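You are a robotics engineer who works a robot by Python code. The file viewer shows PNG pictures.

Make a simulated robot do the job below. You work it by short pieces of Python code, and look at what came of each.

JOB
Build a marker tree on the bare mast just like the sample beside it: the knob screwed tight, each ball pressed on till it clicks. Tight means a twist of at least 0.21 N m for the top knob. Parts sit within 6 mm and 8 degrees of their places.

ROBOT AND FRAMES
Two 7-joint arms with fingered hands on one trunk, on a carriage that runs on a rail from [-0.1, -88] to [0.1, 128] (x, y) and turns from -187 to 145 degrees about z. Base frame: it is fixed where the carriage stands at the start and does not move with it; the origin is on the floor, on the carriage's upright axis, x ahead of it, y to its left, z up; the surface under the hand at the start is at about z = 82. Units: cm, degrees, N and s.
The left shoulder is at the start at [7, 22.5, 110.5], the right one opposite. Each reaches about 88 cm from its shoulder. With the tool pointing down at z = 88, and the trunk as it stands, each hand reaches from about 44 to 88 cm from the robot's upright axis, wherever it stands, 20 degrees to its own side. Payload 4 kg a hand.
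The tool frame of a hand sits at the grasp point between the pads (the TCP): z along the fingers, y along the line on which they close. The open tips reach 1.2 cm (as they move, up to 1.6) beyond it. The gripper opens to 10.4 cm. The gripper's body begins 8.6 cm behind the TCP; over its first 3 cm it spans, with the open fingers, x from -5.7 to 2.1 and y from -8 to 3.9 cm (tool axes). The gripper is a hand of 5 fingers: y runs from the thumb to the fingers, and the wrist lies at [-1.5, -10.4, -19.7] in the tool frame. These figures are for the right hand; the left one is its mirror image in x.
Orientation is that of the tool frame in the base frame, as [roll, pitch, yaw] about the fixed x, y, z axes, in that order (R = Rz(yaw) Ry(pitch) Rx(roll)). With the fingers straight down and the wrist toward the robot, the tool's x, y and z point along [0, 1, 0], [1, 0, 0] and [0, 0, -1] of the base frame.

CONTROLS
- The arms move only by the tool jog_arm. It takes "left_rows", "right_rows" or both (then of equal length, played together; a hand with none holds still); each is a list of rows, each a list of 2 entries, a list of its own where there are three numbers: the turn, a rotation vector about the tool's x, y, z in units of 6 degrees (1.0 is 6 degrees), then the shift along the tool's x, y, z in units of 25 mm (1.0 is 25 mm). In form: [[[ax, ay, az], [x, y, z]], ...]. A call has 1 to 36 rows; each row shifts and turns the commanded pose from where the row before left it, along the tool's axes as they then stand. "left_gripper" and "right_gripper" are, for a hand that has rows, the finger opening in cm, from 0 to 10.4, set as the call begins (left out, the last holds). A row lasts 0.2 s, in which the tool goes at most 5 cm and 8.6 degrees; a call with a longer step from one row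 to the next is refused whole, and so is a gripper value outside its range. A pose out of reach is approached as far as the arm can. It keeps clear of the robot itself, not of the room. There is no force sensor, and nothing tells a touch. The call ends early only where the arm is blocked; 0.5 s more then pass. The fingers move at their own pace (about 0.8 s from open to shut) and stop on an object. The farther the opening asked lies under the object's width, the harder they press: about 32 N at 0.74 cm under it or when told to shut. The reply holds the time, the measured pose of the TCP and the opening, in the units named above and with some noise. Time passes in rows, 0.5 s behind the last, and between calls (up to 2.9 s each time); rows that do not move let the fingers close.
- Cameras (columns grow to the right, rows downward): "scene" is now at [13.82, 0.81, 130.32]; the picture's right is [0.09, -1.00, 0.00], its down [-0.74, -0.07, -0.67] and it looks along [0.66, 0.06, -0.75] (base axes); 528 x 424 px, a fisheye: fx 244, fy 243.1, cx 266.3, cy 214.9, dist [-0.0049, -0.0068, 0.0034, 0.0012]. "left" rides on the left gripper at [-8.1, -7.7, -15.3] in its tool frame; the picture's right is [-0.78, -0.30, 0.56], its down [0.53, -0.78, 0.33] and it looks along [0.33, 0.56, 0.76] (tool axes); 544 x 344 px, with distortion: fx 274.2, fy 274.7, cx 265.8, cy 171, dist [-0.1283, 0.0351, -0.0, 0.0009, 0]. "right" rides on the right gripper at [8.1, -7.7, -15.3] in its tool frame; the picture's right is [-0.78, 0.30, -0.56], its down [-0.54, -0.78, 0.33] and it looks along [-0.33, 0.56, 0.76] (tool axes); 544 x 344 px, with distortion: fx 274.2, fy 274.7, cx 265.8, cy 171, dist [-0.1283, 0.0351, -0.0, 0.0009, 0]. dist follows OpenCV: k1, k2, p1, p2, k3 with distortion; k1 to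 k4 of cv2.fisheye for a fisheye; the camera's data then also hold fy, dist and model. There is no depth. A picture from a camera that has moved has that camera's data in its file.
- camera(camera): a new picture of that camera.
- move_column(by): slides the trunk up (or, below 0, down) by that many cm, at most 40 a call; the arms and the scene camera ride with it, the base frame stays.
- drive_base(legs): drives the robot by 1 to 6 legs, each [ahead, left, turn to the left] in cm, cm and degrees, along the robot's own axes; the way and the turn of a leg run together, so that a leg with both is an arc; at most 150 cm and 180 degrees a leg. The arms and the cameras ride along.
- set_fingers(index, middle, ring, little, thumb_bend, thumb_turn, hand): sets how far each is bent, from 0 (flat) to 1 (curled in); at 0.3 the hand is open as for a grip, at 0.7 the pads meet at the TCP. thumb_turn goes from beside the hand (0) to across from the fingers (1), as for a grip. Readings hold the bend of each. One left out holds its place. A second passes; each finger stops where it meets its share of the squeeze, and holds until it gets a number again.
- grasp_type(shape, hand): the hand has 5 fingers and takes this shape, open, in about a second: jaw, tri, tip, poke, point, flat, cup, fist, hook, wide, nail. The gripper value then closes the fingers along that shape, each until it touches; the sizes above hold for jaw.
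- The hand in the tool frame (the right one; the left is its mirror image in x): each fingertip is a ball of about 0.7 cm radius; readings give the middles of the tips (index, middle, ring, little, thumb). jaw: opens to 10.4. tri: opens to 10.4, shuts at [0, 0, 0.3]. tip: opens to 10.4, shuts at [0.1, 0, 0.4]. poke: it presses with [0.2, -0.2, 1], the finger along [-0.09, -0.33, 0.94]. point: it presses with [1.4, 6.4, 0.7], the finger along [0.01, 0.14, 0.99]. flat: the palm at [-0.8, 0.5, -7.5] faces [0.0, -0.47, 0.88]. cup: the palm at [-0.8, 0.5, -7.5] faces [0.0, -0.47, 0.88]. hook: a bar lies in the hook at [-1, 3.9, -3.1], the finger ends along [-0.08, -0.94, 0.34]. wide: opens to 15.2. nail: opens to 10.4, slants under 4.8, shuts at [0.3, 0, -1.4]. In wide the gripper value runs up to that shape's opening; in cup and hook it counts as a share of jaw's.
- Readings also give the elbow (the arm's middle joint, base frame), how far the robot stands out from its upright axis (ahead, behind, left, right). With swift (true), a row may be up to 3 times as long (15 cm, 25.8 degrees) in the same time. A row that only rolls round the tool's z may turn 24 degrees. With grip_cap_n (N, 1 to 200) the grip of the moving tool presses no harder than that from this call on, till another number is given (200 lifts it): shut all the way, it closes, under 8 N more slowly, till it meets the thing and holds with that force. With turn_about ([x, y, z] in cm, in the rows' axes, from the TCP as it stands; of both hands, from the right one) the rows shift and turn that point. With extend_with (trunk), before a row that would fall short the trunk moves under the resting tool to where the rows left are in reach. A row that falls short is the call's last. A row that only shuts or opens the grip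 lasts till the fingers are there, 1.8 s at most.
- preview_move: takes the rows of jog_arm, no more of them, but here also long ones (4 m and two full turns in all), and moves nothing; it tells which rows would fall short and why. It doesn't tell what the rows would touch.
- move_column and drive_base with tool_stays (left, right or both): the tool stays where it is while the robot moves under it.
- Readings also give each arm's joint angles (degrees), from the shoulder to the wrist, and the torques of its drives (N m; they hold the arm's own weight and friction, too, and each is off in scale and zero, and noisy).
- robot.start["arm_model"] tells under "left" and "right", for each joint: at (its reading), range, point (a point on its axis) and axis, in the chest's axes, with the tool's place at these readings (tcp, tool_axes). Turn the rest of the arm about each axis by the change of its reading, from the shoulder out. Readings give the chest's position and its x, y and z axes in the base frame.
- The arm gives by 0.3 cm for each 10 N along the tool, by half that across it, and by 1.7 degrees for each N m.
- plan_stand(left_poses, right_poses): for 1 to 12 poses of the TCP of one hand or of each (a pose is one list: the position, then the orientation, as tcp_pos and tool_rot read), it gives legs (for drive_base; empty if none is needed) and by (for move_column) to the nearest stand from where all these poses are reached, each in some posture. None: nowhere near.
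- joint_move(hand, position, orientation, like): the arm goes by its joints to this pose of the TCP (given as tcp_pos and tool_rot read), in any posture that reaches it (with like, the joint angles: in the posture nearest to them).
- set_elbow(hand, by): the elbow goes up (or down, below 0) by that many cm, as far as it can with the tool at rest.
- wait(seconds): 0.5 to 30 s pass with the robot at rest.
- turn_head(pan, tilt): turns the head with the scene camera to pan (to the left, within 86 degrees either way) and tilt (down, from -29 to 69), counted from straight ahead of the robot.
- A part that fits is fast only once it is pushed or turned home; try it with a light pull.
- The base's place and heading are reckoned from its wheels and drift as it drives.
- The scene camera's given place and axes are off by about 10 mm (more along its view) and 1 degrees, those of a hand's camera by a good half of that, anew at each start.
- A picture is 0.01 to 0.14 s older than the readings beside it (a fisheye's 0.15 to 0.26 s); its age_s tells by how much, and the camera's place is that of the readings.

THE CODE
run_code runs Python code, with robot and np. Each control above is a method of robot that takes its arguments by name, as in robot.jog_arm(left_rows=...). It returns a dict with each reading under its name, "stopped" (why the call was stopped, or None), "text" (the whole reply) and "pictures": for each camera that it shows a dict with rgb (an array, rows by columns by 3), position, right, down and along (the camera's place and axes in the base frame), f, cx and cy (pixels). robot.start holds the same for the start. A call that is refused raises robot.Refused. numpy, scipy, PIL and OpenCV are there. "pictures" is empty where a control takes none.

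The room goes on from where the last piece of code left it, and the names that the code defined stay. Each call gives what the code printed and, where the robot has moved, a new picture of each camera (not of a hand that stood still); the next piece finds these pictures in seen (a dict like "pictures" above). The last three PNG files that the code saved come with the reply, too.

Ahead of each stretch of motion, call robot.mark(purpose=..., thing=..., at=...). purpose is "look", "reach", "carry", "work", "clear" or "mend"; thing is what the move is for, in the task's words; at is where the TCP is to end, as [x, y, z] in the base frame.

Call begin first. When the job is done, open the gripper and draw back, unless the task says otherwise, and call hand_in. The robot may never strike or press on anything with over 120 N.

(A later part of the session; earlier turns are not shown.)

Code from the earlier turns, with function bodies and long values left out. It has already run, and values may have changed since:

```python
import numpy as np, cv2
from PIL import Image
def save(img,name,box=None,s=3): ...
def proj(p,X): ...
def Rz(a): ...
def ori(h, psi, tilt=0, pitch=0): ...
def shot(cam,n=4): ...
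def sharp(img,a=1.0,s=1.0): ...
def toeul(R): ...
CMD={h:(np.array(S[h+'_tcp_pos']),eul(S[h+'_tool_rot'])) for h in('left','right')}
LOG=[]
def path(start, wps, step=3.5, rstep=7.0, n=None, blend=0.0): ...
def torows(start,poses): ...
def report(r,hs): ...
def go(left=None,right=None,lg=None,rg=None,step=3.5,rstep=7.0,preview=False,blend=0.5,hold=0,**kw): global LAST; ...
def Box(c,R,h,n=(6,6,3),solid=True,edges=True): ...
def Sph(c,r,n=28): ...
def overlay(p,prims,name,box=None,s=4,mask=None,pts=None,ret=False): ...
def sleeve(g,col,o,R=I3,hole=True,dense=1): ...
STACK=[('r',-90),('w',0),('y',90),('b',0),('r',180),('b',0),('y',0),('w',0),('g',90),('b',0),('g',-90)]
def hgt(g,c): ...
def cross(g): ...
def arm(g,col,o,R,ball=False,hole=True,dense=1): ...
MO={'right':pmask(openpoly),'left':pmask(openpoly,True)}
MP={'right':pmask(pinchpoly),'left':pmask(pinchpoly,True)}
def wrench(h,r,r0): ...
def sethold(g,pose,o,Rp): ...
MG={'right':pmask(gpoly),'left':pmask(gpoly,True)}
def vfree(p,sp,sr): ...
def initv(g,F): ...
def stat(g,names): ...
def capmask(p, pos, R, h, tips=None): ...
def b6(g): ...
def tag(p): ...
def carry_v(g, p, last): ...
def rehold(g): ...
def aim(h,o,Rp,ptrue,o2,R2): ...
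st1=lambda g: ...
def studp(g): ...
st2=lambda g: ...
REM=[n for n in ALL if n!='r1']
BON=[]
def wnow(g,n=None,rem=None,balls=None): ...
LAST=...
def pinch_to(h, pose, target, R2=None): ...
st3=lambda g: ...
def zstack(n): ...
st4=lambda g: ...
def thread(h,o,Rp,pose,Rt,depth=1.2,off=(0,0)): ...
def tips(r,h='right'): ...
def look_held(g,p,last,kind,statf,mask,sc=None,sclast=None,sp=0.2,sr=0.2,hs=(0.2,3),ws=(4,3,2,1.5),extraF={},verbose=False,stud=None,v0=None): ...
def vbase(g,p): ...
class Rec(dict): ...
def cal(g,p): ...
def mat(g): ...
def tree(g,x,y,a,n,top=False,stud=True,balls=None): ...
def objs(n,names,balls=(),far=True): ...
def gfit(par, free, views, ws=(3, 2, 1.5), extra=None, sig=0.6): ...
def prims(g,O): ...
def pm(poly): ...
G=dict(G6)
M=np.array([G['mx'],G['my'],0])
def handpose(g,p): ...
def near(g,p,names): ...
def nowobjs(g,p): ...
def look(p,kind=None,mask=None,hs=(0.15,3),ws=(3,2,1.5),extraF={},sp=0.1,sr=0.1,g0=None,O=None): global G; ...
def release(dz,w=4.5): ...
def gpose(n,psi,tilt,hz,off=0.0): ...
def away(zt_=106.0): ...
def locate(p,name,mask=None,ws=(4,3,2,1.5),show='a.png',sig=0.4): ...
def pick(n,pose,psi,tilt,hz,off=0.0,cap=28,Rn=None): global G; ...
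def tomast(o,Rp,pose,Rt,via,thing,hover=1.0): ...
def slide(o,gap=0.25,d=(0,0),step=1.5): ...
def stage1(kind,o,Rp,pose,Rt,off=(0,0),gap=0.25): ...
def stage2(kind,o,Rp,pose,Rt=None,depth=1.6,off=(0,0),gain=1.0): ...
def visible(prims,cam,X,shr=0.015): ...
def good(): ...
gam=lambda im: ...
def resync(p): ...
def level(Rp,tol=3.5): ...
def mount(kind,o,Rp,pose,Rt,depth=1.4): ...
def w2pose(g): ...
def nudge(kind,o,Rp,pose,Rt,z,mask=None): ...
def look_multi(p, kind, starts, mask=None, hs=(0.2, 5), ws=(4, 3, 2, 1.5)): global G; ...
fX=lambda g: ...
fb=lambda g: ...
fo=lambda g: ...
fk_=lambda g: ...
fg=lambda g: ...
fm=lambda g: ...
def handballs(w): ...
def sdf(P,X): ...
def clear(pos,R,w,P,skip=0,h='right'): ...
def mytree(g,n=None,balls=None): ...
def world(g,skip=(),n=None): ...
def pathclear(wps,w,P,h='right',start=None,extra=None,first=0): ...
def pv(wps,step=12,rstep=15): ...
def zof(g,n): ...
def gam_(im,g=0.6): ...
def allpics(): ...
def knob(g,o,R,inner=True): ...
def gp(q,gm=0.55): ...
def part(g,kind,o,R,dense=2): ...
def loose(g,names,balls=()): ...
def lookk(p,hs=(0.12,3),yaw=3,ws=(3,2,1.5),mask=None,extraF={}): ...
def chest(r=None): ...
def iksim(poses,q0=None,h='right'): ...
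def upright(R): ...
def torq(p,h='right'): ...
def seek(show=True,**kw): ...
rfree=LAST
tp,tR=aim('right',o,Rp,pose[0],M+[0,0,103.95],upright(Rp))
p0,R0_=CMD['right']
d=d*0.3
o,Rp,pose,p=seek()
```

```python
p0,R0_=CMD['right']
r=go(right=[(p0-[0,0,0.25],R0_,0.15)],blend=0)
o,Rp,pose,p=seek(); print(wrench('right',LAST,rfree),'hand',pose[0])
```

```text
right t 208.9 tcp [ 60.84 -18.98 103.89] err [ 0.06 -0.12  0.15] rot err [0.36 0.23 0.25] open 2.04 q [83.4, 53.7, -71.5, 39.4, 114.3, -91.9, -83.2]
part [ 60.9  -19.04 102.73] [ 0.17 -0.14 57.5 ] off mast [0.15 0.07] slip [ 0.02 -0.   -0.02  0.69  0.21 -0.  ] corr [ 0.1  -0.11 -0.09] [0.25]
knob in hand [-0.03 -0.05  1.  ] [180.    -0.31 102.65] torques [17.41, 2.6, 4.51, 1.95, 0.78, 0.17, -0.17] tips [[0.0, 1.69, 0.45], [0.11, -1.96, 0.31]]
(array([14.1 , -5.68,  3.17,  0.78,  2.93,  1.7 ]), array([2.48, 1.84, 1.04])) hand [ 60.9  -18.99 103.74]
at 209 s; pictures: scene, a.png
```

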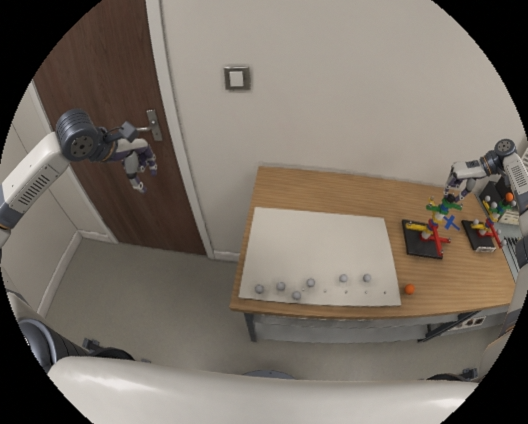

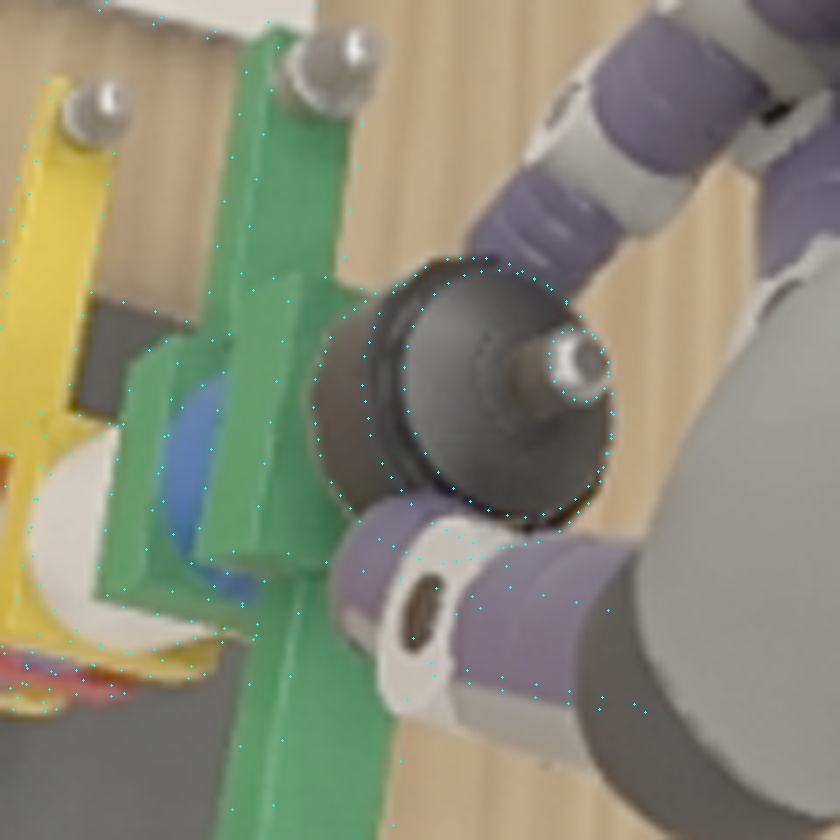

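```python
pcur=p
sc_=np.array([G['sx'],G['sy'],103.0]); cand=[]
for n,q in allpics():
    if 'id' not in q: continue
    qc=cal(G,q); uv=proj(qc,sc_)[0]; d=sc_-qc['position']; L=np.linalg.norm(d)
    if d@qc['along']>0.5*L and 15<uv[0]<529 and 15<uv[1]<329 and not MO[q['cam']][int(uv[1]),int(uv[0])] and L<60:
        cand.append((n,q,uv,L,np.degrees(np.arccos(-d[2]/L)),np.degrees(np.arctan2(d[1],d[0]))))
for c_ in cand: print(c_[0],c_[1]['id'],c_[2].round(),round(c_[3],1),round(c_[4]),round(c_[5]))
tiles=[]
for i,q,uv,L,a,b in sorted(cand,key=lambda c:c[3])[:6]:
    M_=np.array([[L/5.,0,200-uv[0]*L/5.],[0,L/5.,200-uv[1]*L/5.]]); t=cv2.warpAffine(gam_(q['rgb']),M_,(400,400),flags=cv2.INTER_CUBIC); cv2.putText(t,str(i),(5,20),0,0.6,(255,255,0),1); tiles.append(t)
while len(tiles)%3: tiles.append(np.zeros((400,400,3),np.uint8))
Image.fromarray(np.vstack([np.hstack(tiles[k:k+3]) for k in range(0,len(tiles),3)])).save('a.png')
ps=shot('scene',10); save(gam_(sharp(ps['rgb'],0.6)),'b.png',(420,175,528,235),10)
```

```text
r1 r1 [202.  87.] 31.6 63 -70
VIEWS[5][0] r2 [284. 116.] 38.2 47 -38
VIEWS[7][0] r3 [256. 160.] 47.1 36 -39
l6 l6 [527.  69.] 41.4 59 -71
l7 p1_ [500.  91.] 43.3 64 -73
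l8 p3_ [504.  91.] 43.1 65 -74
l9 p4_ [518.  79.] 42.5 67 -74
r4 p13_ [256. 160.] 47.3 36 -39
at 209 s; pictures: a.png, b.png
```

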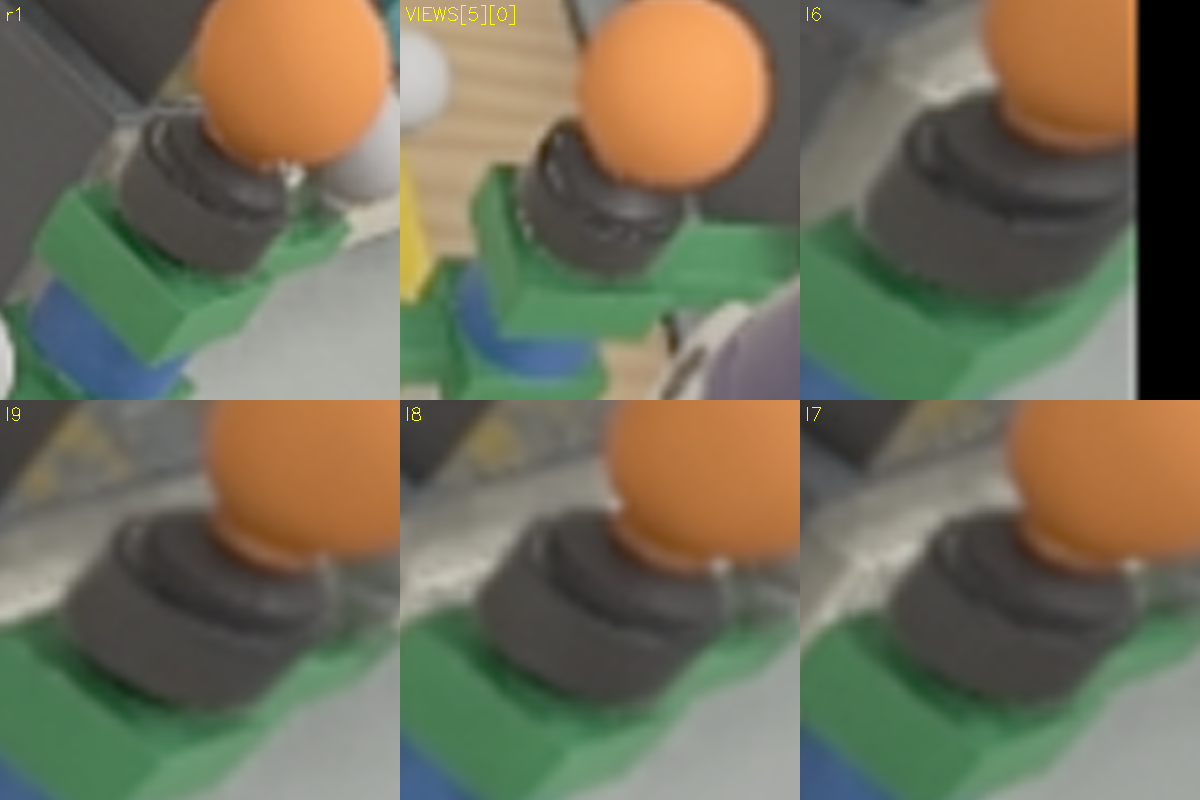

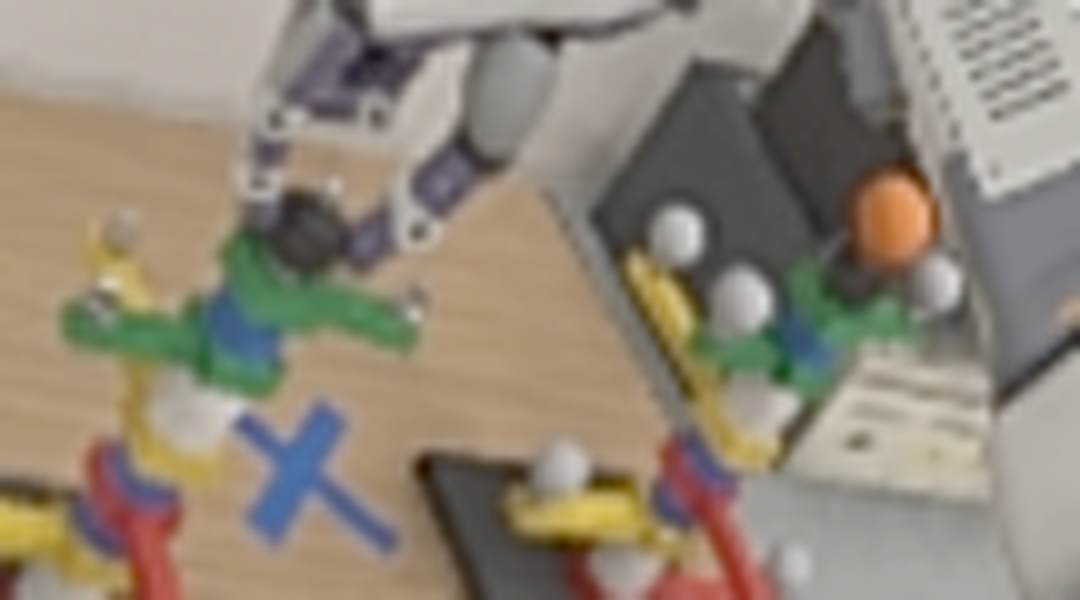

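```python
vs=[gp(q,0.7) for n,q,*_ in cand if n in('r1','VIEWS[5][0]','l7','l8','l9','VIEWS[7][0]')]
def stop_(g,i):
    o=np.array([g['sx']+g['d%dx'%i],g['sy']+g['d%dy'%i],g['stz']+g['d%dz'%i]]); R=Rz(g['sa']-90)
    return arm(g,'g',o-[0,0,g['hh']],R,True,False,2)+sleeve(g,'b',o-[0,0,g['hh']+g['hb']],hole=False,dense=2)+knob(g,o+[0,0,g['kn0']],Rz(g['ska']))+[Sph(o+[0,0,g['oz']],g['orr'],50)]
for k0 in(0.1,0.4):
    g=dict(G); g.update(stz=102.16,kn0=k0,ska=0.)
    F={'kn0':(k0,.4),'oz':(3.87,.3),'ska':(0,15),'sa':(G['sa'],3)}
    for i in range(len(vs)): F.update({'d%d%s'%(i,a):(0,.2) for a in'xyz'})
    fs=[(lambda g,i=i:stop_(g,i)) for i in range(len(vs))]
    g=gfit(g,F,[(q,[f],MO[q['cam']]) for q,f in zip(vs,fs)],(2.5,2,1.5,1.2))
    print({k:round(g[k],2) for k in('kn0','oz','ska','sa')},round(g['_sd']['kn0'],3),g['_med'])
tiles=[]
for q,f in zip(vs,fs):
    qc=cal(g,q); uv=proj(qc,sc_)[0]; L=np.linalg.norm(sc_-qc['position']); h=int(1100/L)
    t=overlay(qc,f(g),None,(uv[0]-h,uv[1]-h,uv[0]+h,uv[1]+h),400/(2*h),ret=True); T=np.zeros((400,400,3),np.uint8); T[:t.shape[0],:t.shape[1]]=t[:400,:400]; tiles.append(T)
Image.fromarray(np.vstack([np.hstack(tiles[:3]),np.hstack(tiles[3:6])])).save('a.png')
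```

```text
{'kn0': 0.42, 'oz': 3.86, 'ska': 1.32, 'sa': -0.53} 0.011 [0.21, 0.22, 0.22, 0.26, 0.24, 0.24]
{'kn0': 0.42, 'oz': 3.86, 'ska': 1.38, 'sa': -0.54} 0.011 [0.21, 0.22, 0.23, 0.26, 0.23, 0.25]
at 209 s; pictures: a.png
```

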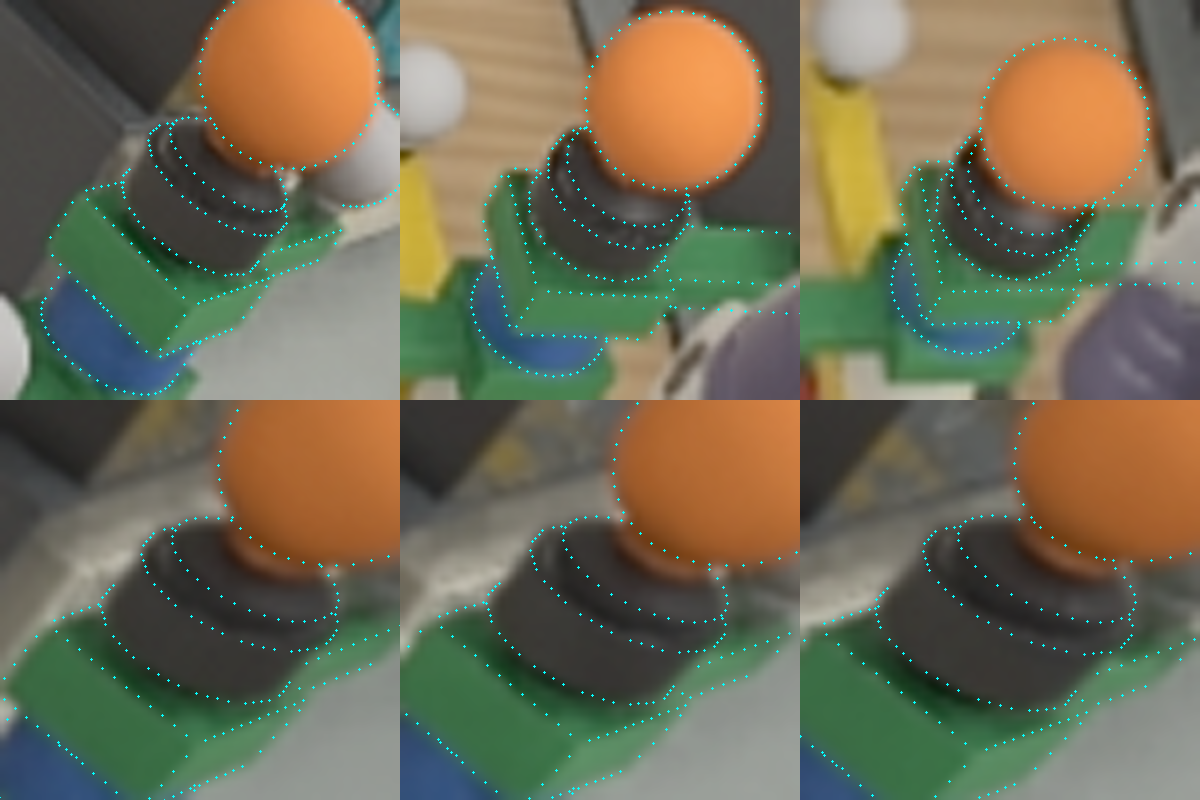

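```python
G['kn0']=0.42
AI=[0,2,4,6,8,10]
for i in AI: G['ya%d'%i]=0.; G['ax%d'%i]=0.; G['ay%d'%i]=0.
G['kz']=102.9; G['kya']=57.5; KON=[True]; OON=[False]
def armpose(g,i):
    z=g['zt']+g['ph']+sum(hgt(g,c) for c,_ in STACK[:i]); return np.array([g['mx']+g['ax%d'%i],g['my']+g['ay%d'%i],z]),Rz(g['ma']+STACK[i][1]+g['ya%d'%i])
def mytree(g,n=None,balls=None):
    balls=tuple(BON) if balls is None else balls
    P=[Box([g['mx'],g['my'],g['zt']+g['ph']/2],Rz(g['ma']),[g['pa'],g['pa'],g['ph']/2],(20,20,1))]; z=g['zt']+g['ph']
    for i,(c,d) in enumerate(STACK):
        P+=sleeve(g,c,np.array([g['mx'],g['my'],z]),hole=False) if c in'wb' else arm(g,c,*armpose(g,i),i in balls,False,2 if i>=8 else 1); z+=hgt(g,c)
    return P
def myknob(g):
    P=knob(g,np.array([g['mx'],g['my'],g['kz']]),Rz(g['kya']))
    return P+([Sph([g['mx'],g['my'],g['kz']-g['kn0']+g['oz']],g['orr'],40)] if OON[0] else [])
def nowobjs(g,p): return [mytree,myknob,mat]+[(lambda g,k=k:loose(g,[k])) for k in near(g,p,REM)]+[lambda g:tree(g,g['sx'],g['sy'],g['sa'],11,True),cross]
def kfit(p,mask=None,sy=4,show='a.png',ws=(3,2,1.5),box=(130,130,350,340),s=4.5):
    F={'kz':(G['kz'],.3),'kya':(G['kya'],sy)}
    for i in AI: F['ya%d'%i]=(G['ya%d'%i],1.5)
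    for i in(8,10): F['ax%d'%i]=(0,.04); F['ay%d'%i]=(0,.04)
    _,_,pose,out=look(p,None,mask,ws=ws,extraF=F)
    kt=pose[1].T@(np.array([G['mx'],G['my'],G['kz']])-pose[0])
    print('knob z %.2f (+-%.2f) above seat %.2f yaw %.1f'%(G['kz'],G['_sd']['kz'],G['kz']-zstack(11)-G['kn0'],G['kya']),'in hand',kt,'arm yaws',np.array([G['ya%d'%i] for i in AI]))
    if show: overlay(out[0],out[1],show,box,s)
    return pose
pose=kfit(pcur)
```

```text
corr [ 0.07 -0.1  -0.03] [0.21]
knob z 102.98 (+-0.03) above seat 0.41 yaw 57.8 in hand [ 0.07 -0.17  0.81] arm yaws [ 0.49 -0.44 -0.13 -0.52  1.04 -2.36]
at 209 s; pictures: a.png
```

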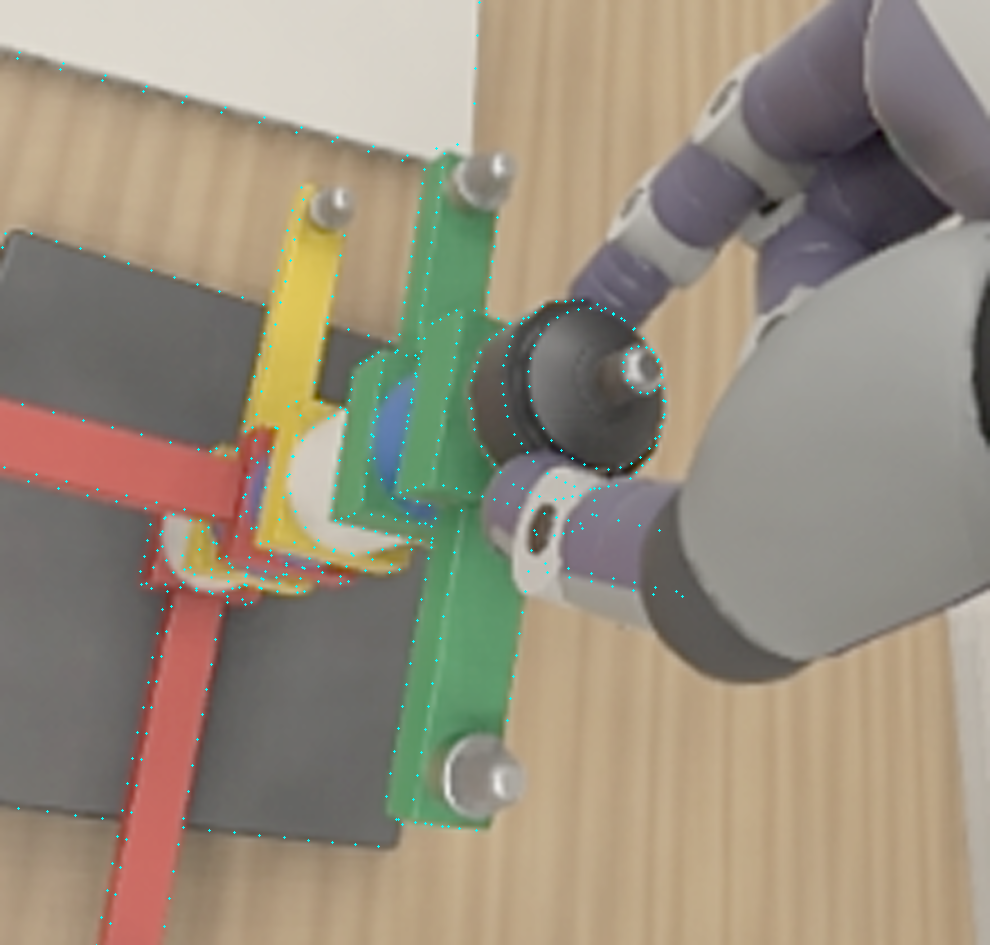

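```python
def psi_of(R): return np.degrees(np.arctan2(R[1,1],R[0,1]))
KT=np.array([0.05,-0.17,0.])
def arc(a0,a1,z0,z1,off0,off1,n=None):
    n=n or max(2,int(abs(a1-a0)/10)); W=[]
    for k in range(1,n+1):
        s=k/n; R=ori('right',a0+(a1-a0)*s,0); W.append((np.r_[M[:2]-(R@KT)[:2]-(np.array(off0)*(1-s)+np.array(off1)*s),z0+(z1-z0)*s],R,3.0))
    return W
p0,R0_=CMD['right']; off70=M[:2]-(ori('right',70,0)@KT)[:2]-p0[:2]; print(p0,toeul(R0_),off70,pose[0]-p0)
z0=p0[2]; off_20=np.array([0.02,-0.16])
W=[(p0-[0,0,0.12],R0_,0.15)]+arc(70,-20,z0-0.12,z0-0.17,off70,off_20)
robot.mark(purpose='work',thing='knob',at=W[-1][0].tolist())
r=go(right=W,rstep=8.0,blend=0); print(r['right_joint torques'],tips(r))
G['kya']-=90; p=tag(gp(shot('right',6))); pose=kfit(p,sy=6); print('true-cmd',pose[0]-CMD['right'][0],toeul(pose[1]))
```

```text
[ 60.78 -18.86 103.74] [-179.74   -0.16  160.05] [ 0.07 -0.11] [ 0.09 -0.12  0.06]
right t 212.1 tcp [ 60.88 -19.13 103.83] err [ 0.01 -0.07  0.26] rot err [ 0.19 -0.07 -0.  ] open 2.03 q [85.6, 72.0, -83.1, 89.0, 64.9, -63.6, 42.1]
[12.77, 1.45, 6.19, 0.75, -0.42, 0.32, -0.19] [[0.0, 1.69, 0.45], [-0.02, -1.97, 0.35]]
corr [ 0.03 -0.1   0.01] [0.23]
knob z 102.91 (+-0.03) above seat 0.34 yaw -30.8 in hand [ 0.05 -0.17  0.79] arm yaws [ 0.42 -0.44 -0.08  0.04  0.51 -1.61]
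true-cmd [ 0.01 -0.16  0.13] [179.82  -0.15  69.95]
at 212 s; pictures: scene, right, a.png
```

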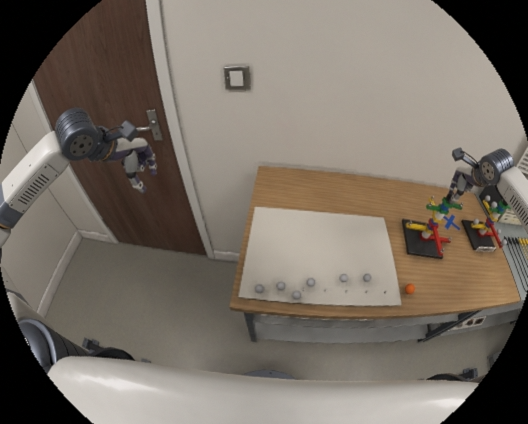

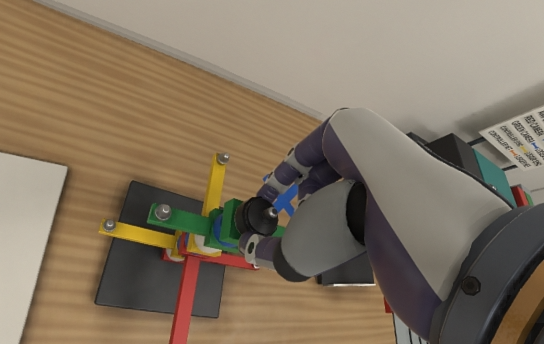

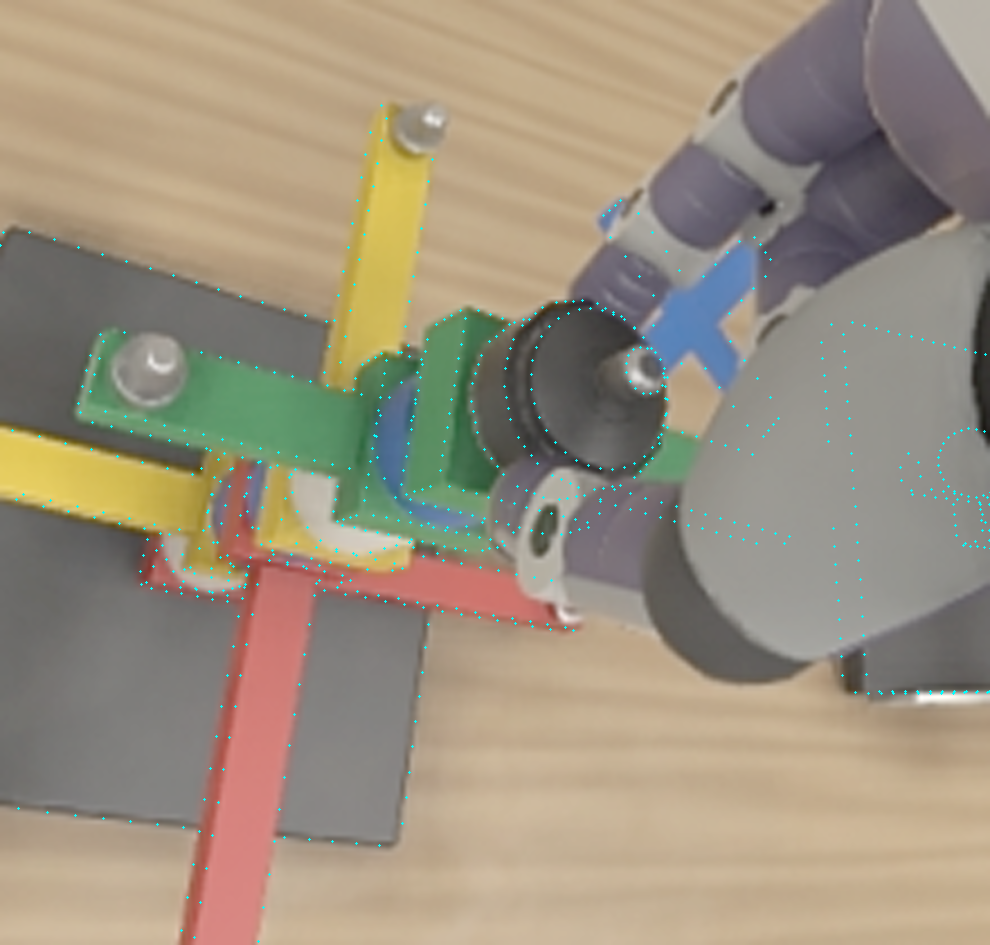

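```python
z0=CMD['right'][0][2]; off_110=np.array([0.0,-0.12])
W=arc(-20,-110,z0,z0-0.03,off_20,off_110)
r=go(right=W,rstep=8.0,blend=0); print(r['right_joint torques'],tips(r),r["right joints allow a turn about the tool's z of"])
G['kya']-=90; p=tag(gp(shot('right',6))); pose=kfit(p,sy=6); print('true-cmd',pose[0]-CMD['right'][0],toeul(pose[1]))
```

```text
right t 215.1 tcp [ 60.7  -19.28 103.66] err [ 0.06 -0.15  0.12] rot err [-0.03 -0.09 -0.  ] open 2.03 q [87.0, 47.0, -83.3, 63.9, 54.3, -113.7, 118.9]
[17.81, 1.07, 4.92, 0.96, -0.37, -0.13, -0.2] [[-0.01, 1.54, 0.38], [0.01, -2.11, 0.36]] [40.0, -190.0]
corr [-0.04  0.14 -0.01] [0.3]
knob z 102.89 (+-0.03) above seat 0.32 yaw -118.1 in hand [ 0.02 -0.18  0.79] arm yaws [ 0.1  -0.23 -0.48 -0.01 -1.16  1.14]
true-cmd [ 0.02 -0.13  0.15] [179.76  -0.03 -19.89]
at 215 s; pictures: scene, right, a.png
```

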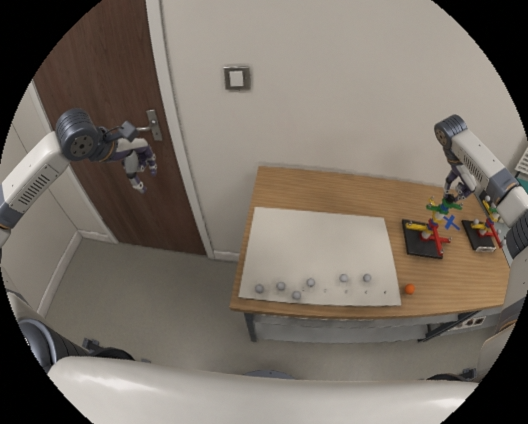

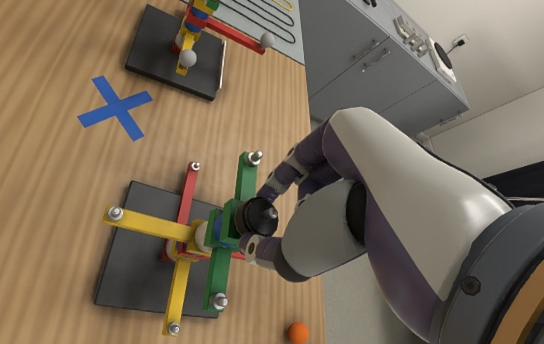

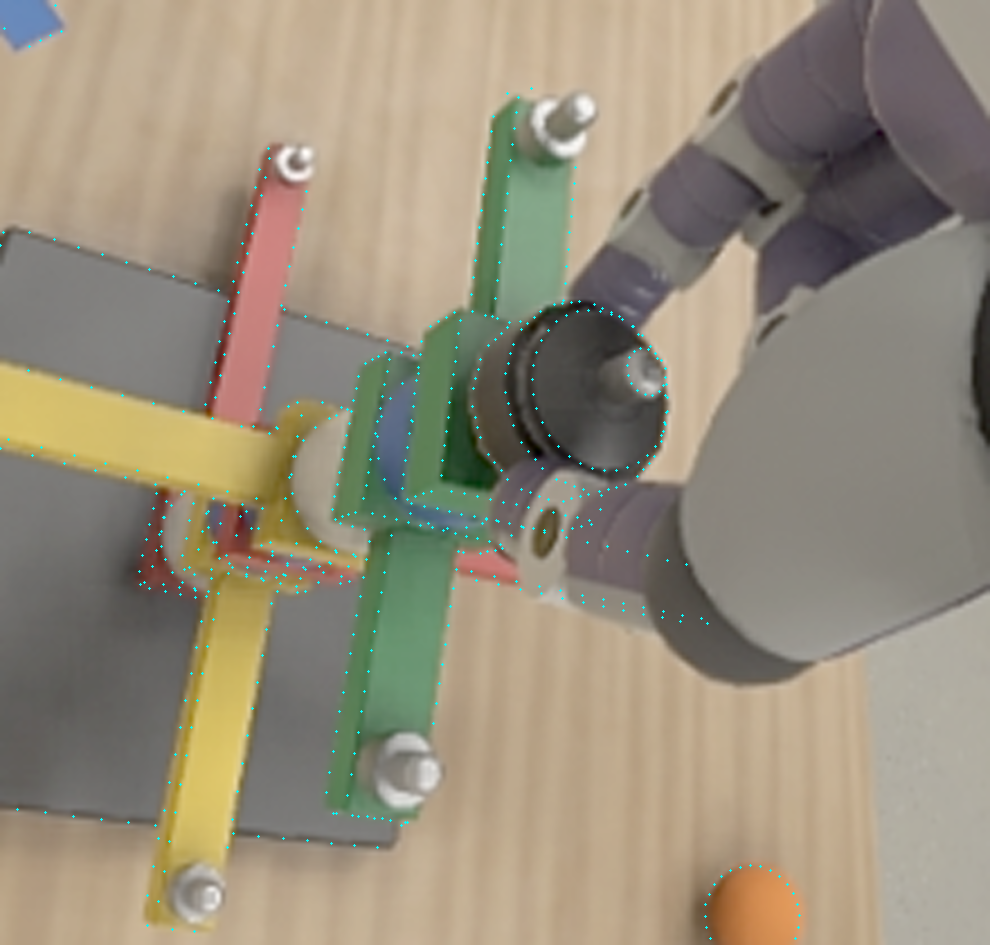

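```python
def go2(wps,pre=0,rg=None,step=3.5,rstep=7.0,blend=0,hold=0,**kw):
    global LAST
    PP=[list(CMD['right'])]*pre+path(CMD['right'],wps,step,rstep,None,blend); PP+=[PP[-1]]*hold
    rows=torows(CMD['right'],PP)
    for k in range(pre): rows[k]=[[0,0,0],[0,0,0]]
    a={'right_rows':rows}
    if rg is not None: a['right_gripper']=rg
    r=robot.jog_arm(**a,**kw); LAST=r; LOG.append(r); CMD['right']=(PP[-1][0].copy(),PP[-1][1].copy()); report(r,['right']); return r
def offk(a): return np.array([np.interp(a,[-110,-20,70],[0.01,0.02,0.08]),np.interp(a,[-110,-20,70],[-0.13,-0.16,-0.11])])
def arc2(a0,a1,z0,z1):
    n=max(2,int(abs(a1-a0)/10)); W=[]
    for k in range(1,n+1):
        s=k/n; a=a0+(a1-a0)*s; R=ori('right',a,0); W.append((np.r_[M[:2]-(R@KT)[:2]-offk(a),z0+(z1-z0)*s],R,3.0))
    return W
def back(a1=70):
    a0=psi_of(CMD['right'][1]); z0=CMD['right'][0][2]
    r=go2(arc2(a0,a1,z0,G['kz']+0.78),pre=1,rg=4.4,rstep=14,swift=True); print(tips(r),r['right_joint torques']); return r
r=back()
p=tag(gp(shot('right',6))); pose=kfit(p,sy=6); print('true-cmd',pose[0]-CMD['right'][0],toeul(pose[1]))
```

```text
right t 219.4 tcp [ 60.73 -18.98 103.75] err [-0.04 -0.12  0.08] rot err [ 0.19 -0.07 -0.1 ] open 4.37 q [83.5, 54.4, -72.9, 40.4, 115.6, -90.8, -83.2]
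[[0.0, 2.89, 0.42], [-0.03, -3.09, 0.33]] [18.38, 1.04, 4.6, 1.99, 0.92, 0.12, -0.18]
corr [0.14 0.05 0.01] [0.23]
knob z 102.93 (+-0.03) above seat 0.36 yaw -118.2 in hand [ 0.06 -0.14  0.76] arm yaws [ 0.45 -0.42 -0.15 -0.35  1.06  2.06]
true-cmd [ 0.08 -0.15  0.01] [179.58   0.06 160.  ]
at 219 s; pictures: scene, right, a.png
```

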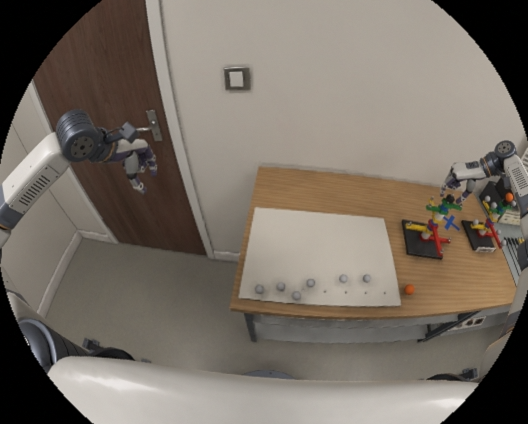

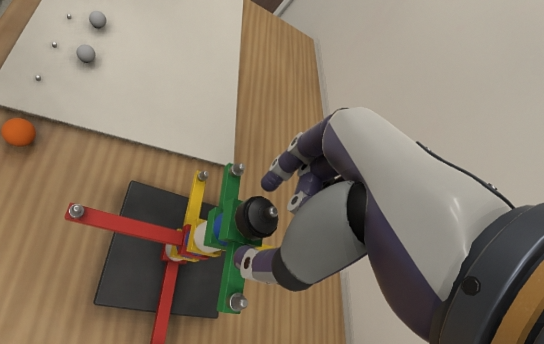

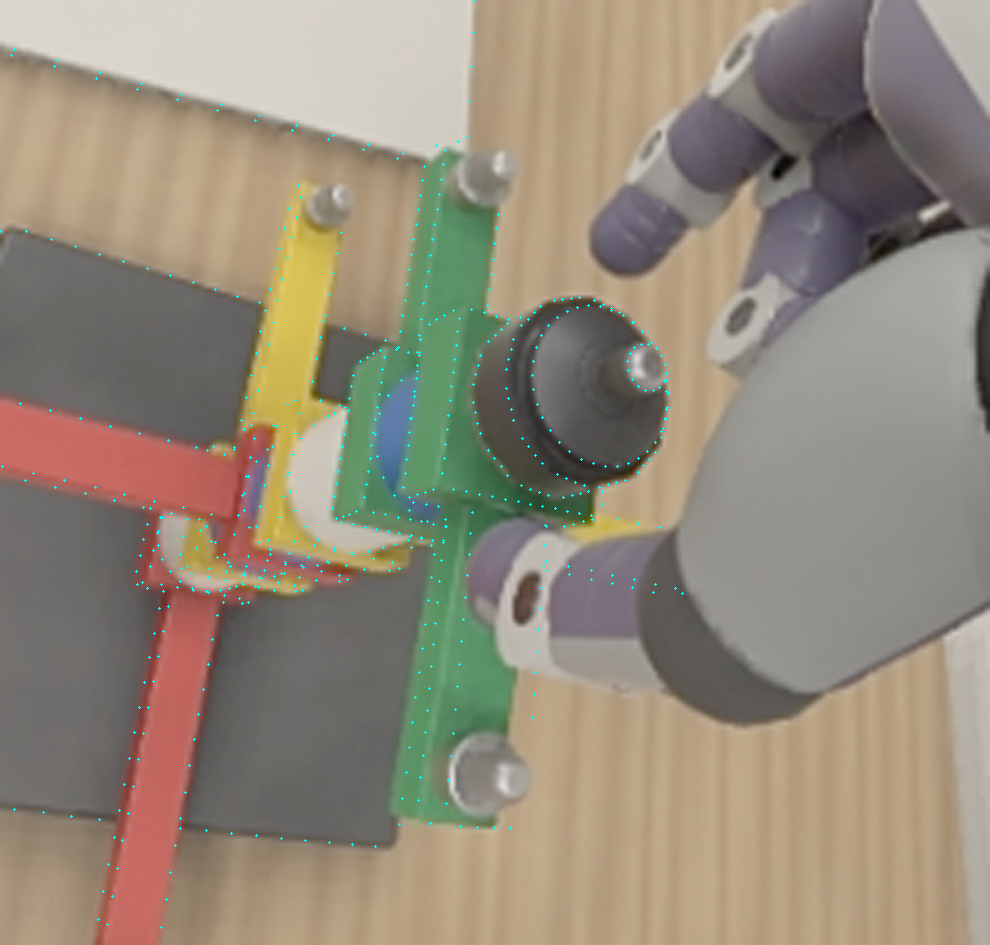

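```python
def stroke(a1,cap=10,feed=0.07,rstep=8.3,pre=1):
    a0=psi_of(CMD['right'][1]); z0=CMD['right'][0][2]
    r=go2(arc2(a0,a1,z0,z0-feed-0.08*abs(a0-a1)/180),pre=pre,rg=0,rstep=rstep,grip_cap_n=cap); print(tips(r),r['right_joint torques']); G['kya']+=a1-a0; return r
r=stroke(-110)
p=tag(gp(shot('right',6))); pose=kfit(p,sy=8); print('true-cmd',pose[0]-CMD['right'][0],toeul(pose[1]))
```

```text
right t 225.7 tcp [ 60.61 -19.21 103.5 ] err [-0.02 -0.09 -0.02] rot err [ 0.15 -0.16  0.  ] open 2.01 q [87.9, 47.0, -84.9, 63.8, 55.6, -113.0, 119.4]
[[0.02, 1.61, 0.46], [0.01, -2.08, 0.34]] [18.0, -0.56, 5.16, 1.01, -0.21, 0.04, -0.14]
corr [-0.08  0.1   0.02] [0.28]
knob z 102.81 (+-0.03) above seat 0.24 yaw -295.9 in hand [ 0.03 -0.18  0.79] arm yaws [ 0.14 -0.35 -0.52 -0.01  2.91  1.16]
true-cmd [ 0.02 -0.15  0.07] [179.98  -0.16 -19.84]
at 226 s; pictures: scene, right, a.png
```

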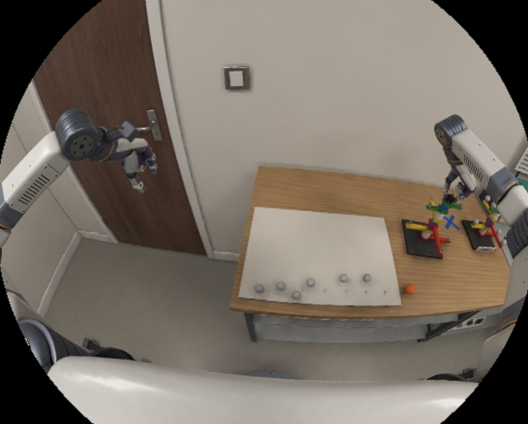

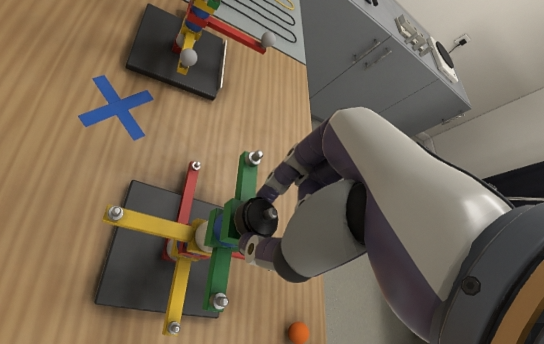

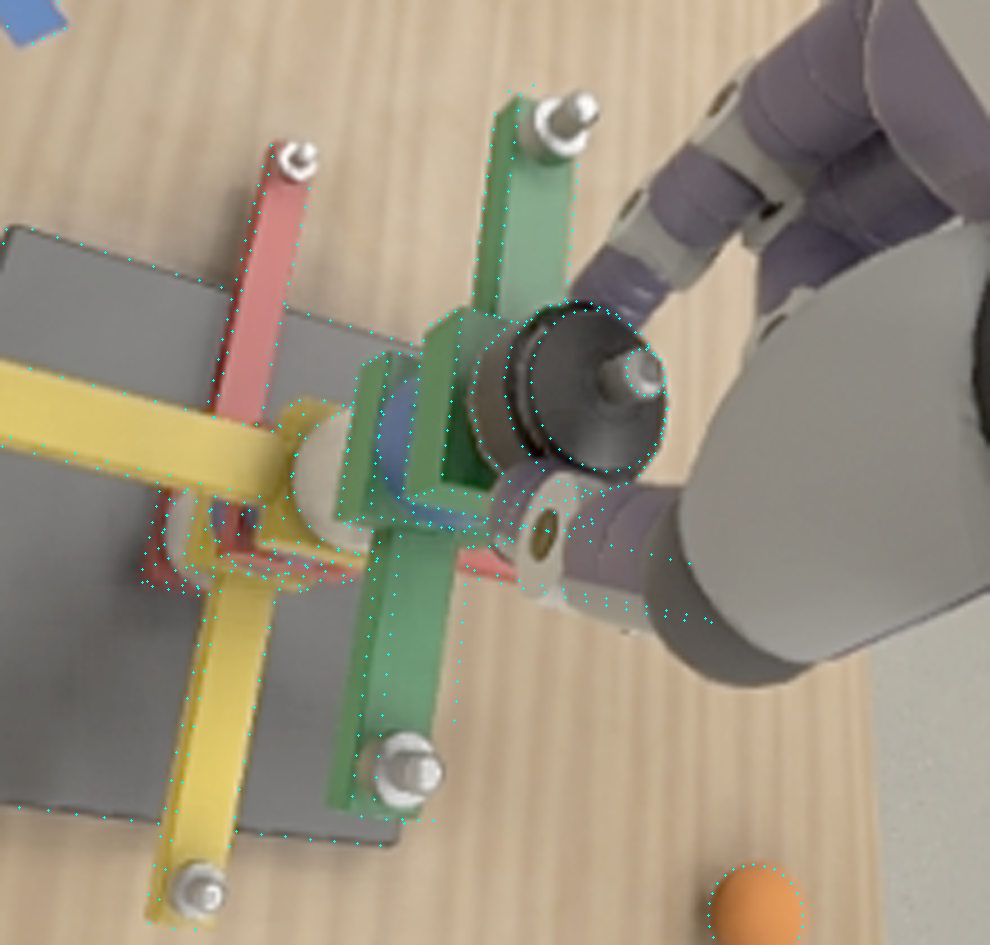

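```python
def kfit(p,mask=None,sy=4,show='a.png',ws=(3,2,1.5),box=(130,130,350,340),s=4.5):
    for i in AI: G['ya%d'%i]=0.
    F={'kz':(G['kz'],.3),'kya':(G['kya'],sy),'ma':(G['ma'],1.0)}
    for i in AI: F['ya%d'%i]=(0,0.5)
    for i in(8,10): F['ax%d'%i]=(0,.04); F['ay%d'%i]=(0,.04)
    ma0=G['ma']; _,_,pose,out=look(p,None,mask,ws=ws,extraF=F); ma1=G['ma']; G['ma']=ma0
    kt=pose[1].T@(np.array([G['mx'],G['my'],G['kz']])-pose[0])
    print('knob z %.2f above seat %.2f yaw %.1f plate %.1f'%(G['kz'],G['kz']-zstack(11)-G['kn0'],G['kya'],ma1),'in hand',kt,'arm yaws',np.array([G['ya%d'%i] for i in AI]))
    if show: overlay(out[0],out[1],show,box,s)
    return pose
pA=p
r=back(); r=stroke(-110,cap=8)
p=tag(gp(shot('right',6))); pose=kfit(p,sy=8); print('true-cmd',pose[0]-CMD['right'][0],toeul(pose[1]))
```

```text
right t 230.0 tcp [ 60.84 -19.01 103.5 ] err [ 0.07 -0.15 -0.09] rot err [0.16 0.15 0.2 ] open 4.31 q [85.5, 54.1, -77.3, 39.6, 118.2, -90.3, -83.9]
[[-0.01, 2.97, 0.35], [0.05, -2.95, 0.22]] [18.68, 0.89, 4.64, 1.22, 0.88, 0.11, -0.21]
right t 236.4 tcp [ 60.6  -19.35 103.49] err [-0.03 -0.23  0.05] rot err [-0.26 -0.12  0.2 ] open 2.0 q [88.3, 47.1, -86.1, 64.3, 55.9, -112.8, 119.8]
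[[0.08, 1.47, 0.37], [-0.05, -2.17, 0.24]] [19.35, -0.22, 5.41, 0.86, -0.67, 0.34, -0.07]
corr [-0.05  0.12 -0.  ] [0.27]
knob z 102.77 above seat 0.19 yaw -474.7 plate -5.8 in hand [ 0.09 -0.24  0.68] arm yaws [ 0.06 -0.22 -0.13 -0.14 -0.39  0.85]
true-cmd [-0.05 -0.18  0.01] [179.49  -0.25 -19.73]
at 236 s; pictures: scene, a.png
```

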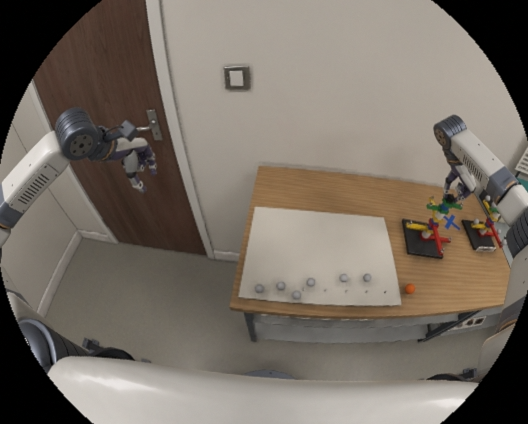

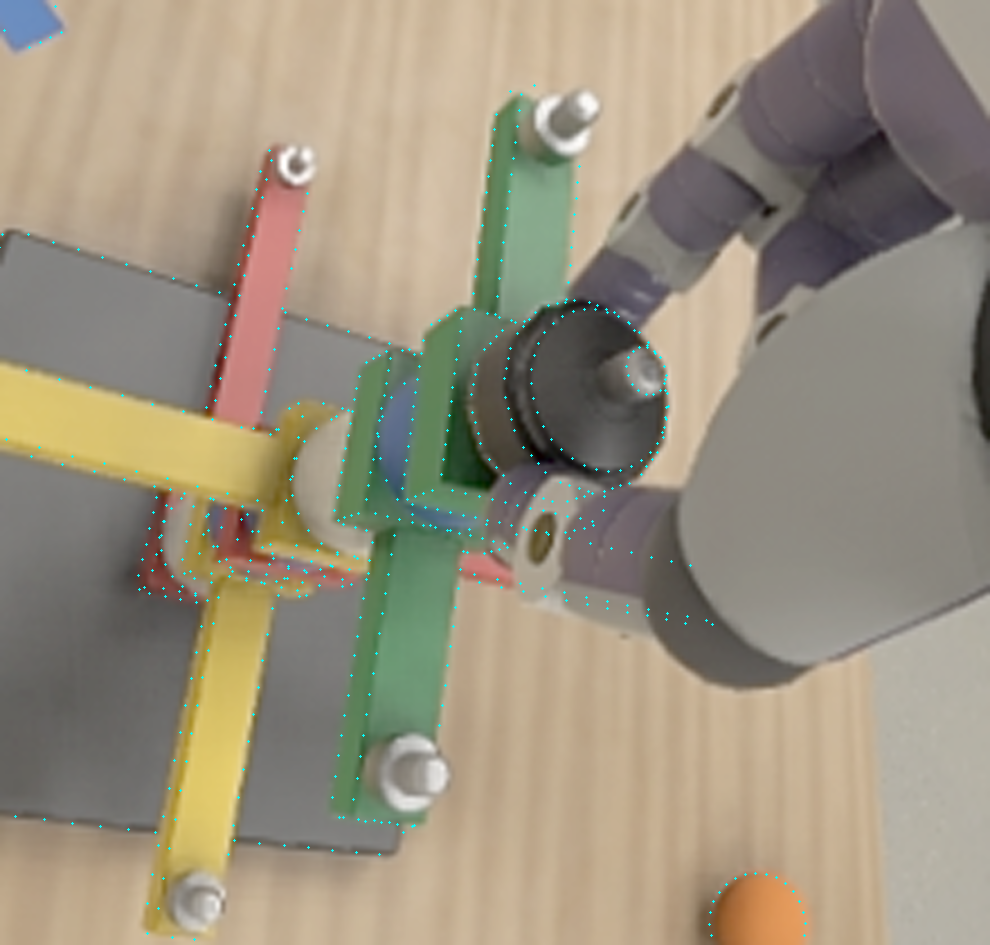

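```python
pB=p; G['kz']=102.76
r=back(); r=stroke(-35,cap=8,feed=0.04)
p=tag(gp(shot('right',6))); pose=kfit(p,sy=10); print('true-cmd',pose[0]-CMD['right'][0],toeul(pose[1]))
def kyaw(p,pose=None):
    # yaw of the knob's corners (mod 30) by trying several starts
    out=[]
    for a in(0,7.5,15,22.5):
        g=dict(G); g.update(kya=G['kya']+a,kdx=0.,kdy=0.)
        f=lambda g:knob(g,np.array([g['mx']+g['kdx'],g['my']+g['kdy'],g['kz']]),Rz(g['kya']))
        g=gfit(g,{'kya':(g['kya'],10),'kdx':(0,.05),'kdy':(0,.05)},[(p,[f],MG['right'] if LAST['right_opening']<3 else MP['right'])],(1.5,1.2,1.2)); out.append((round(g['kya']%30,1),g['_med'][0]))
    print('knob yaw mod 30:',out,'hand',round(psi_of(CMD['right'][1])%30,1))
kyaw(p)
```

```text
right t 240.7 tcp [ 60.82 -18.88 103.33] err [ 0.05 -0.02 -0.21] rot err [-0.07 -0.19  0.2 ] open 4.52 q [86.4, 54.8, -79.3, 40.9, 119.7, -89.3, -83.7]
[[-0.02, 2.91, 0.4], [-0.02, -3.03, 0.33]] [18.35, 0.46, 4.67, 1.47, 0.87, 0.21, -0.2]
right t 245.1 tcp [ 61.09 -19.17 103.48] err [ 0.25 -0.07  0.03] rot err [-0.06 -0.44  0.4 ] open 2.22 q [88.3, 69.7, -87.8, 90.4, 57.5, -70.2, 61.0]
[[-0.04, 1.7, 0.4], [-0.12, -2.03, 0.35]] [13.36, -1.52, 6.49, 1.41, -0.12, 0.49, -0.14]
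corr [-0.16 -0.06  0.07] [0.3]
knob z 102.71 above seat 0.14 yaw -585.4 plate -6.2 in hand [ 0.01 -0.2   0.69] arm yaws [ 0.19 -0.11  0.08  0.15 -0.   -0.47]
true-cmd [ 0.05 -0.14 -0.05] [179.41  -0.12  55.26]
knob yaw mod 30: [(17.3, 0.29), (25.0, 0.27), (26.2, 0.28), (4.0, 0.31)] hand 25.0
at 245 s; pictures: scene, right, a.png
```

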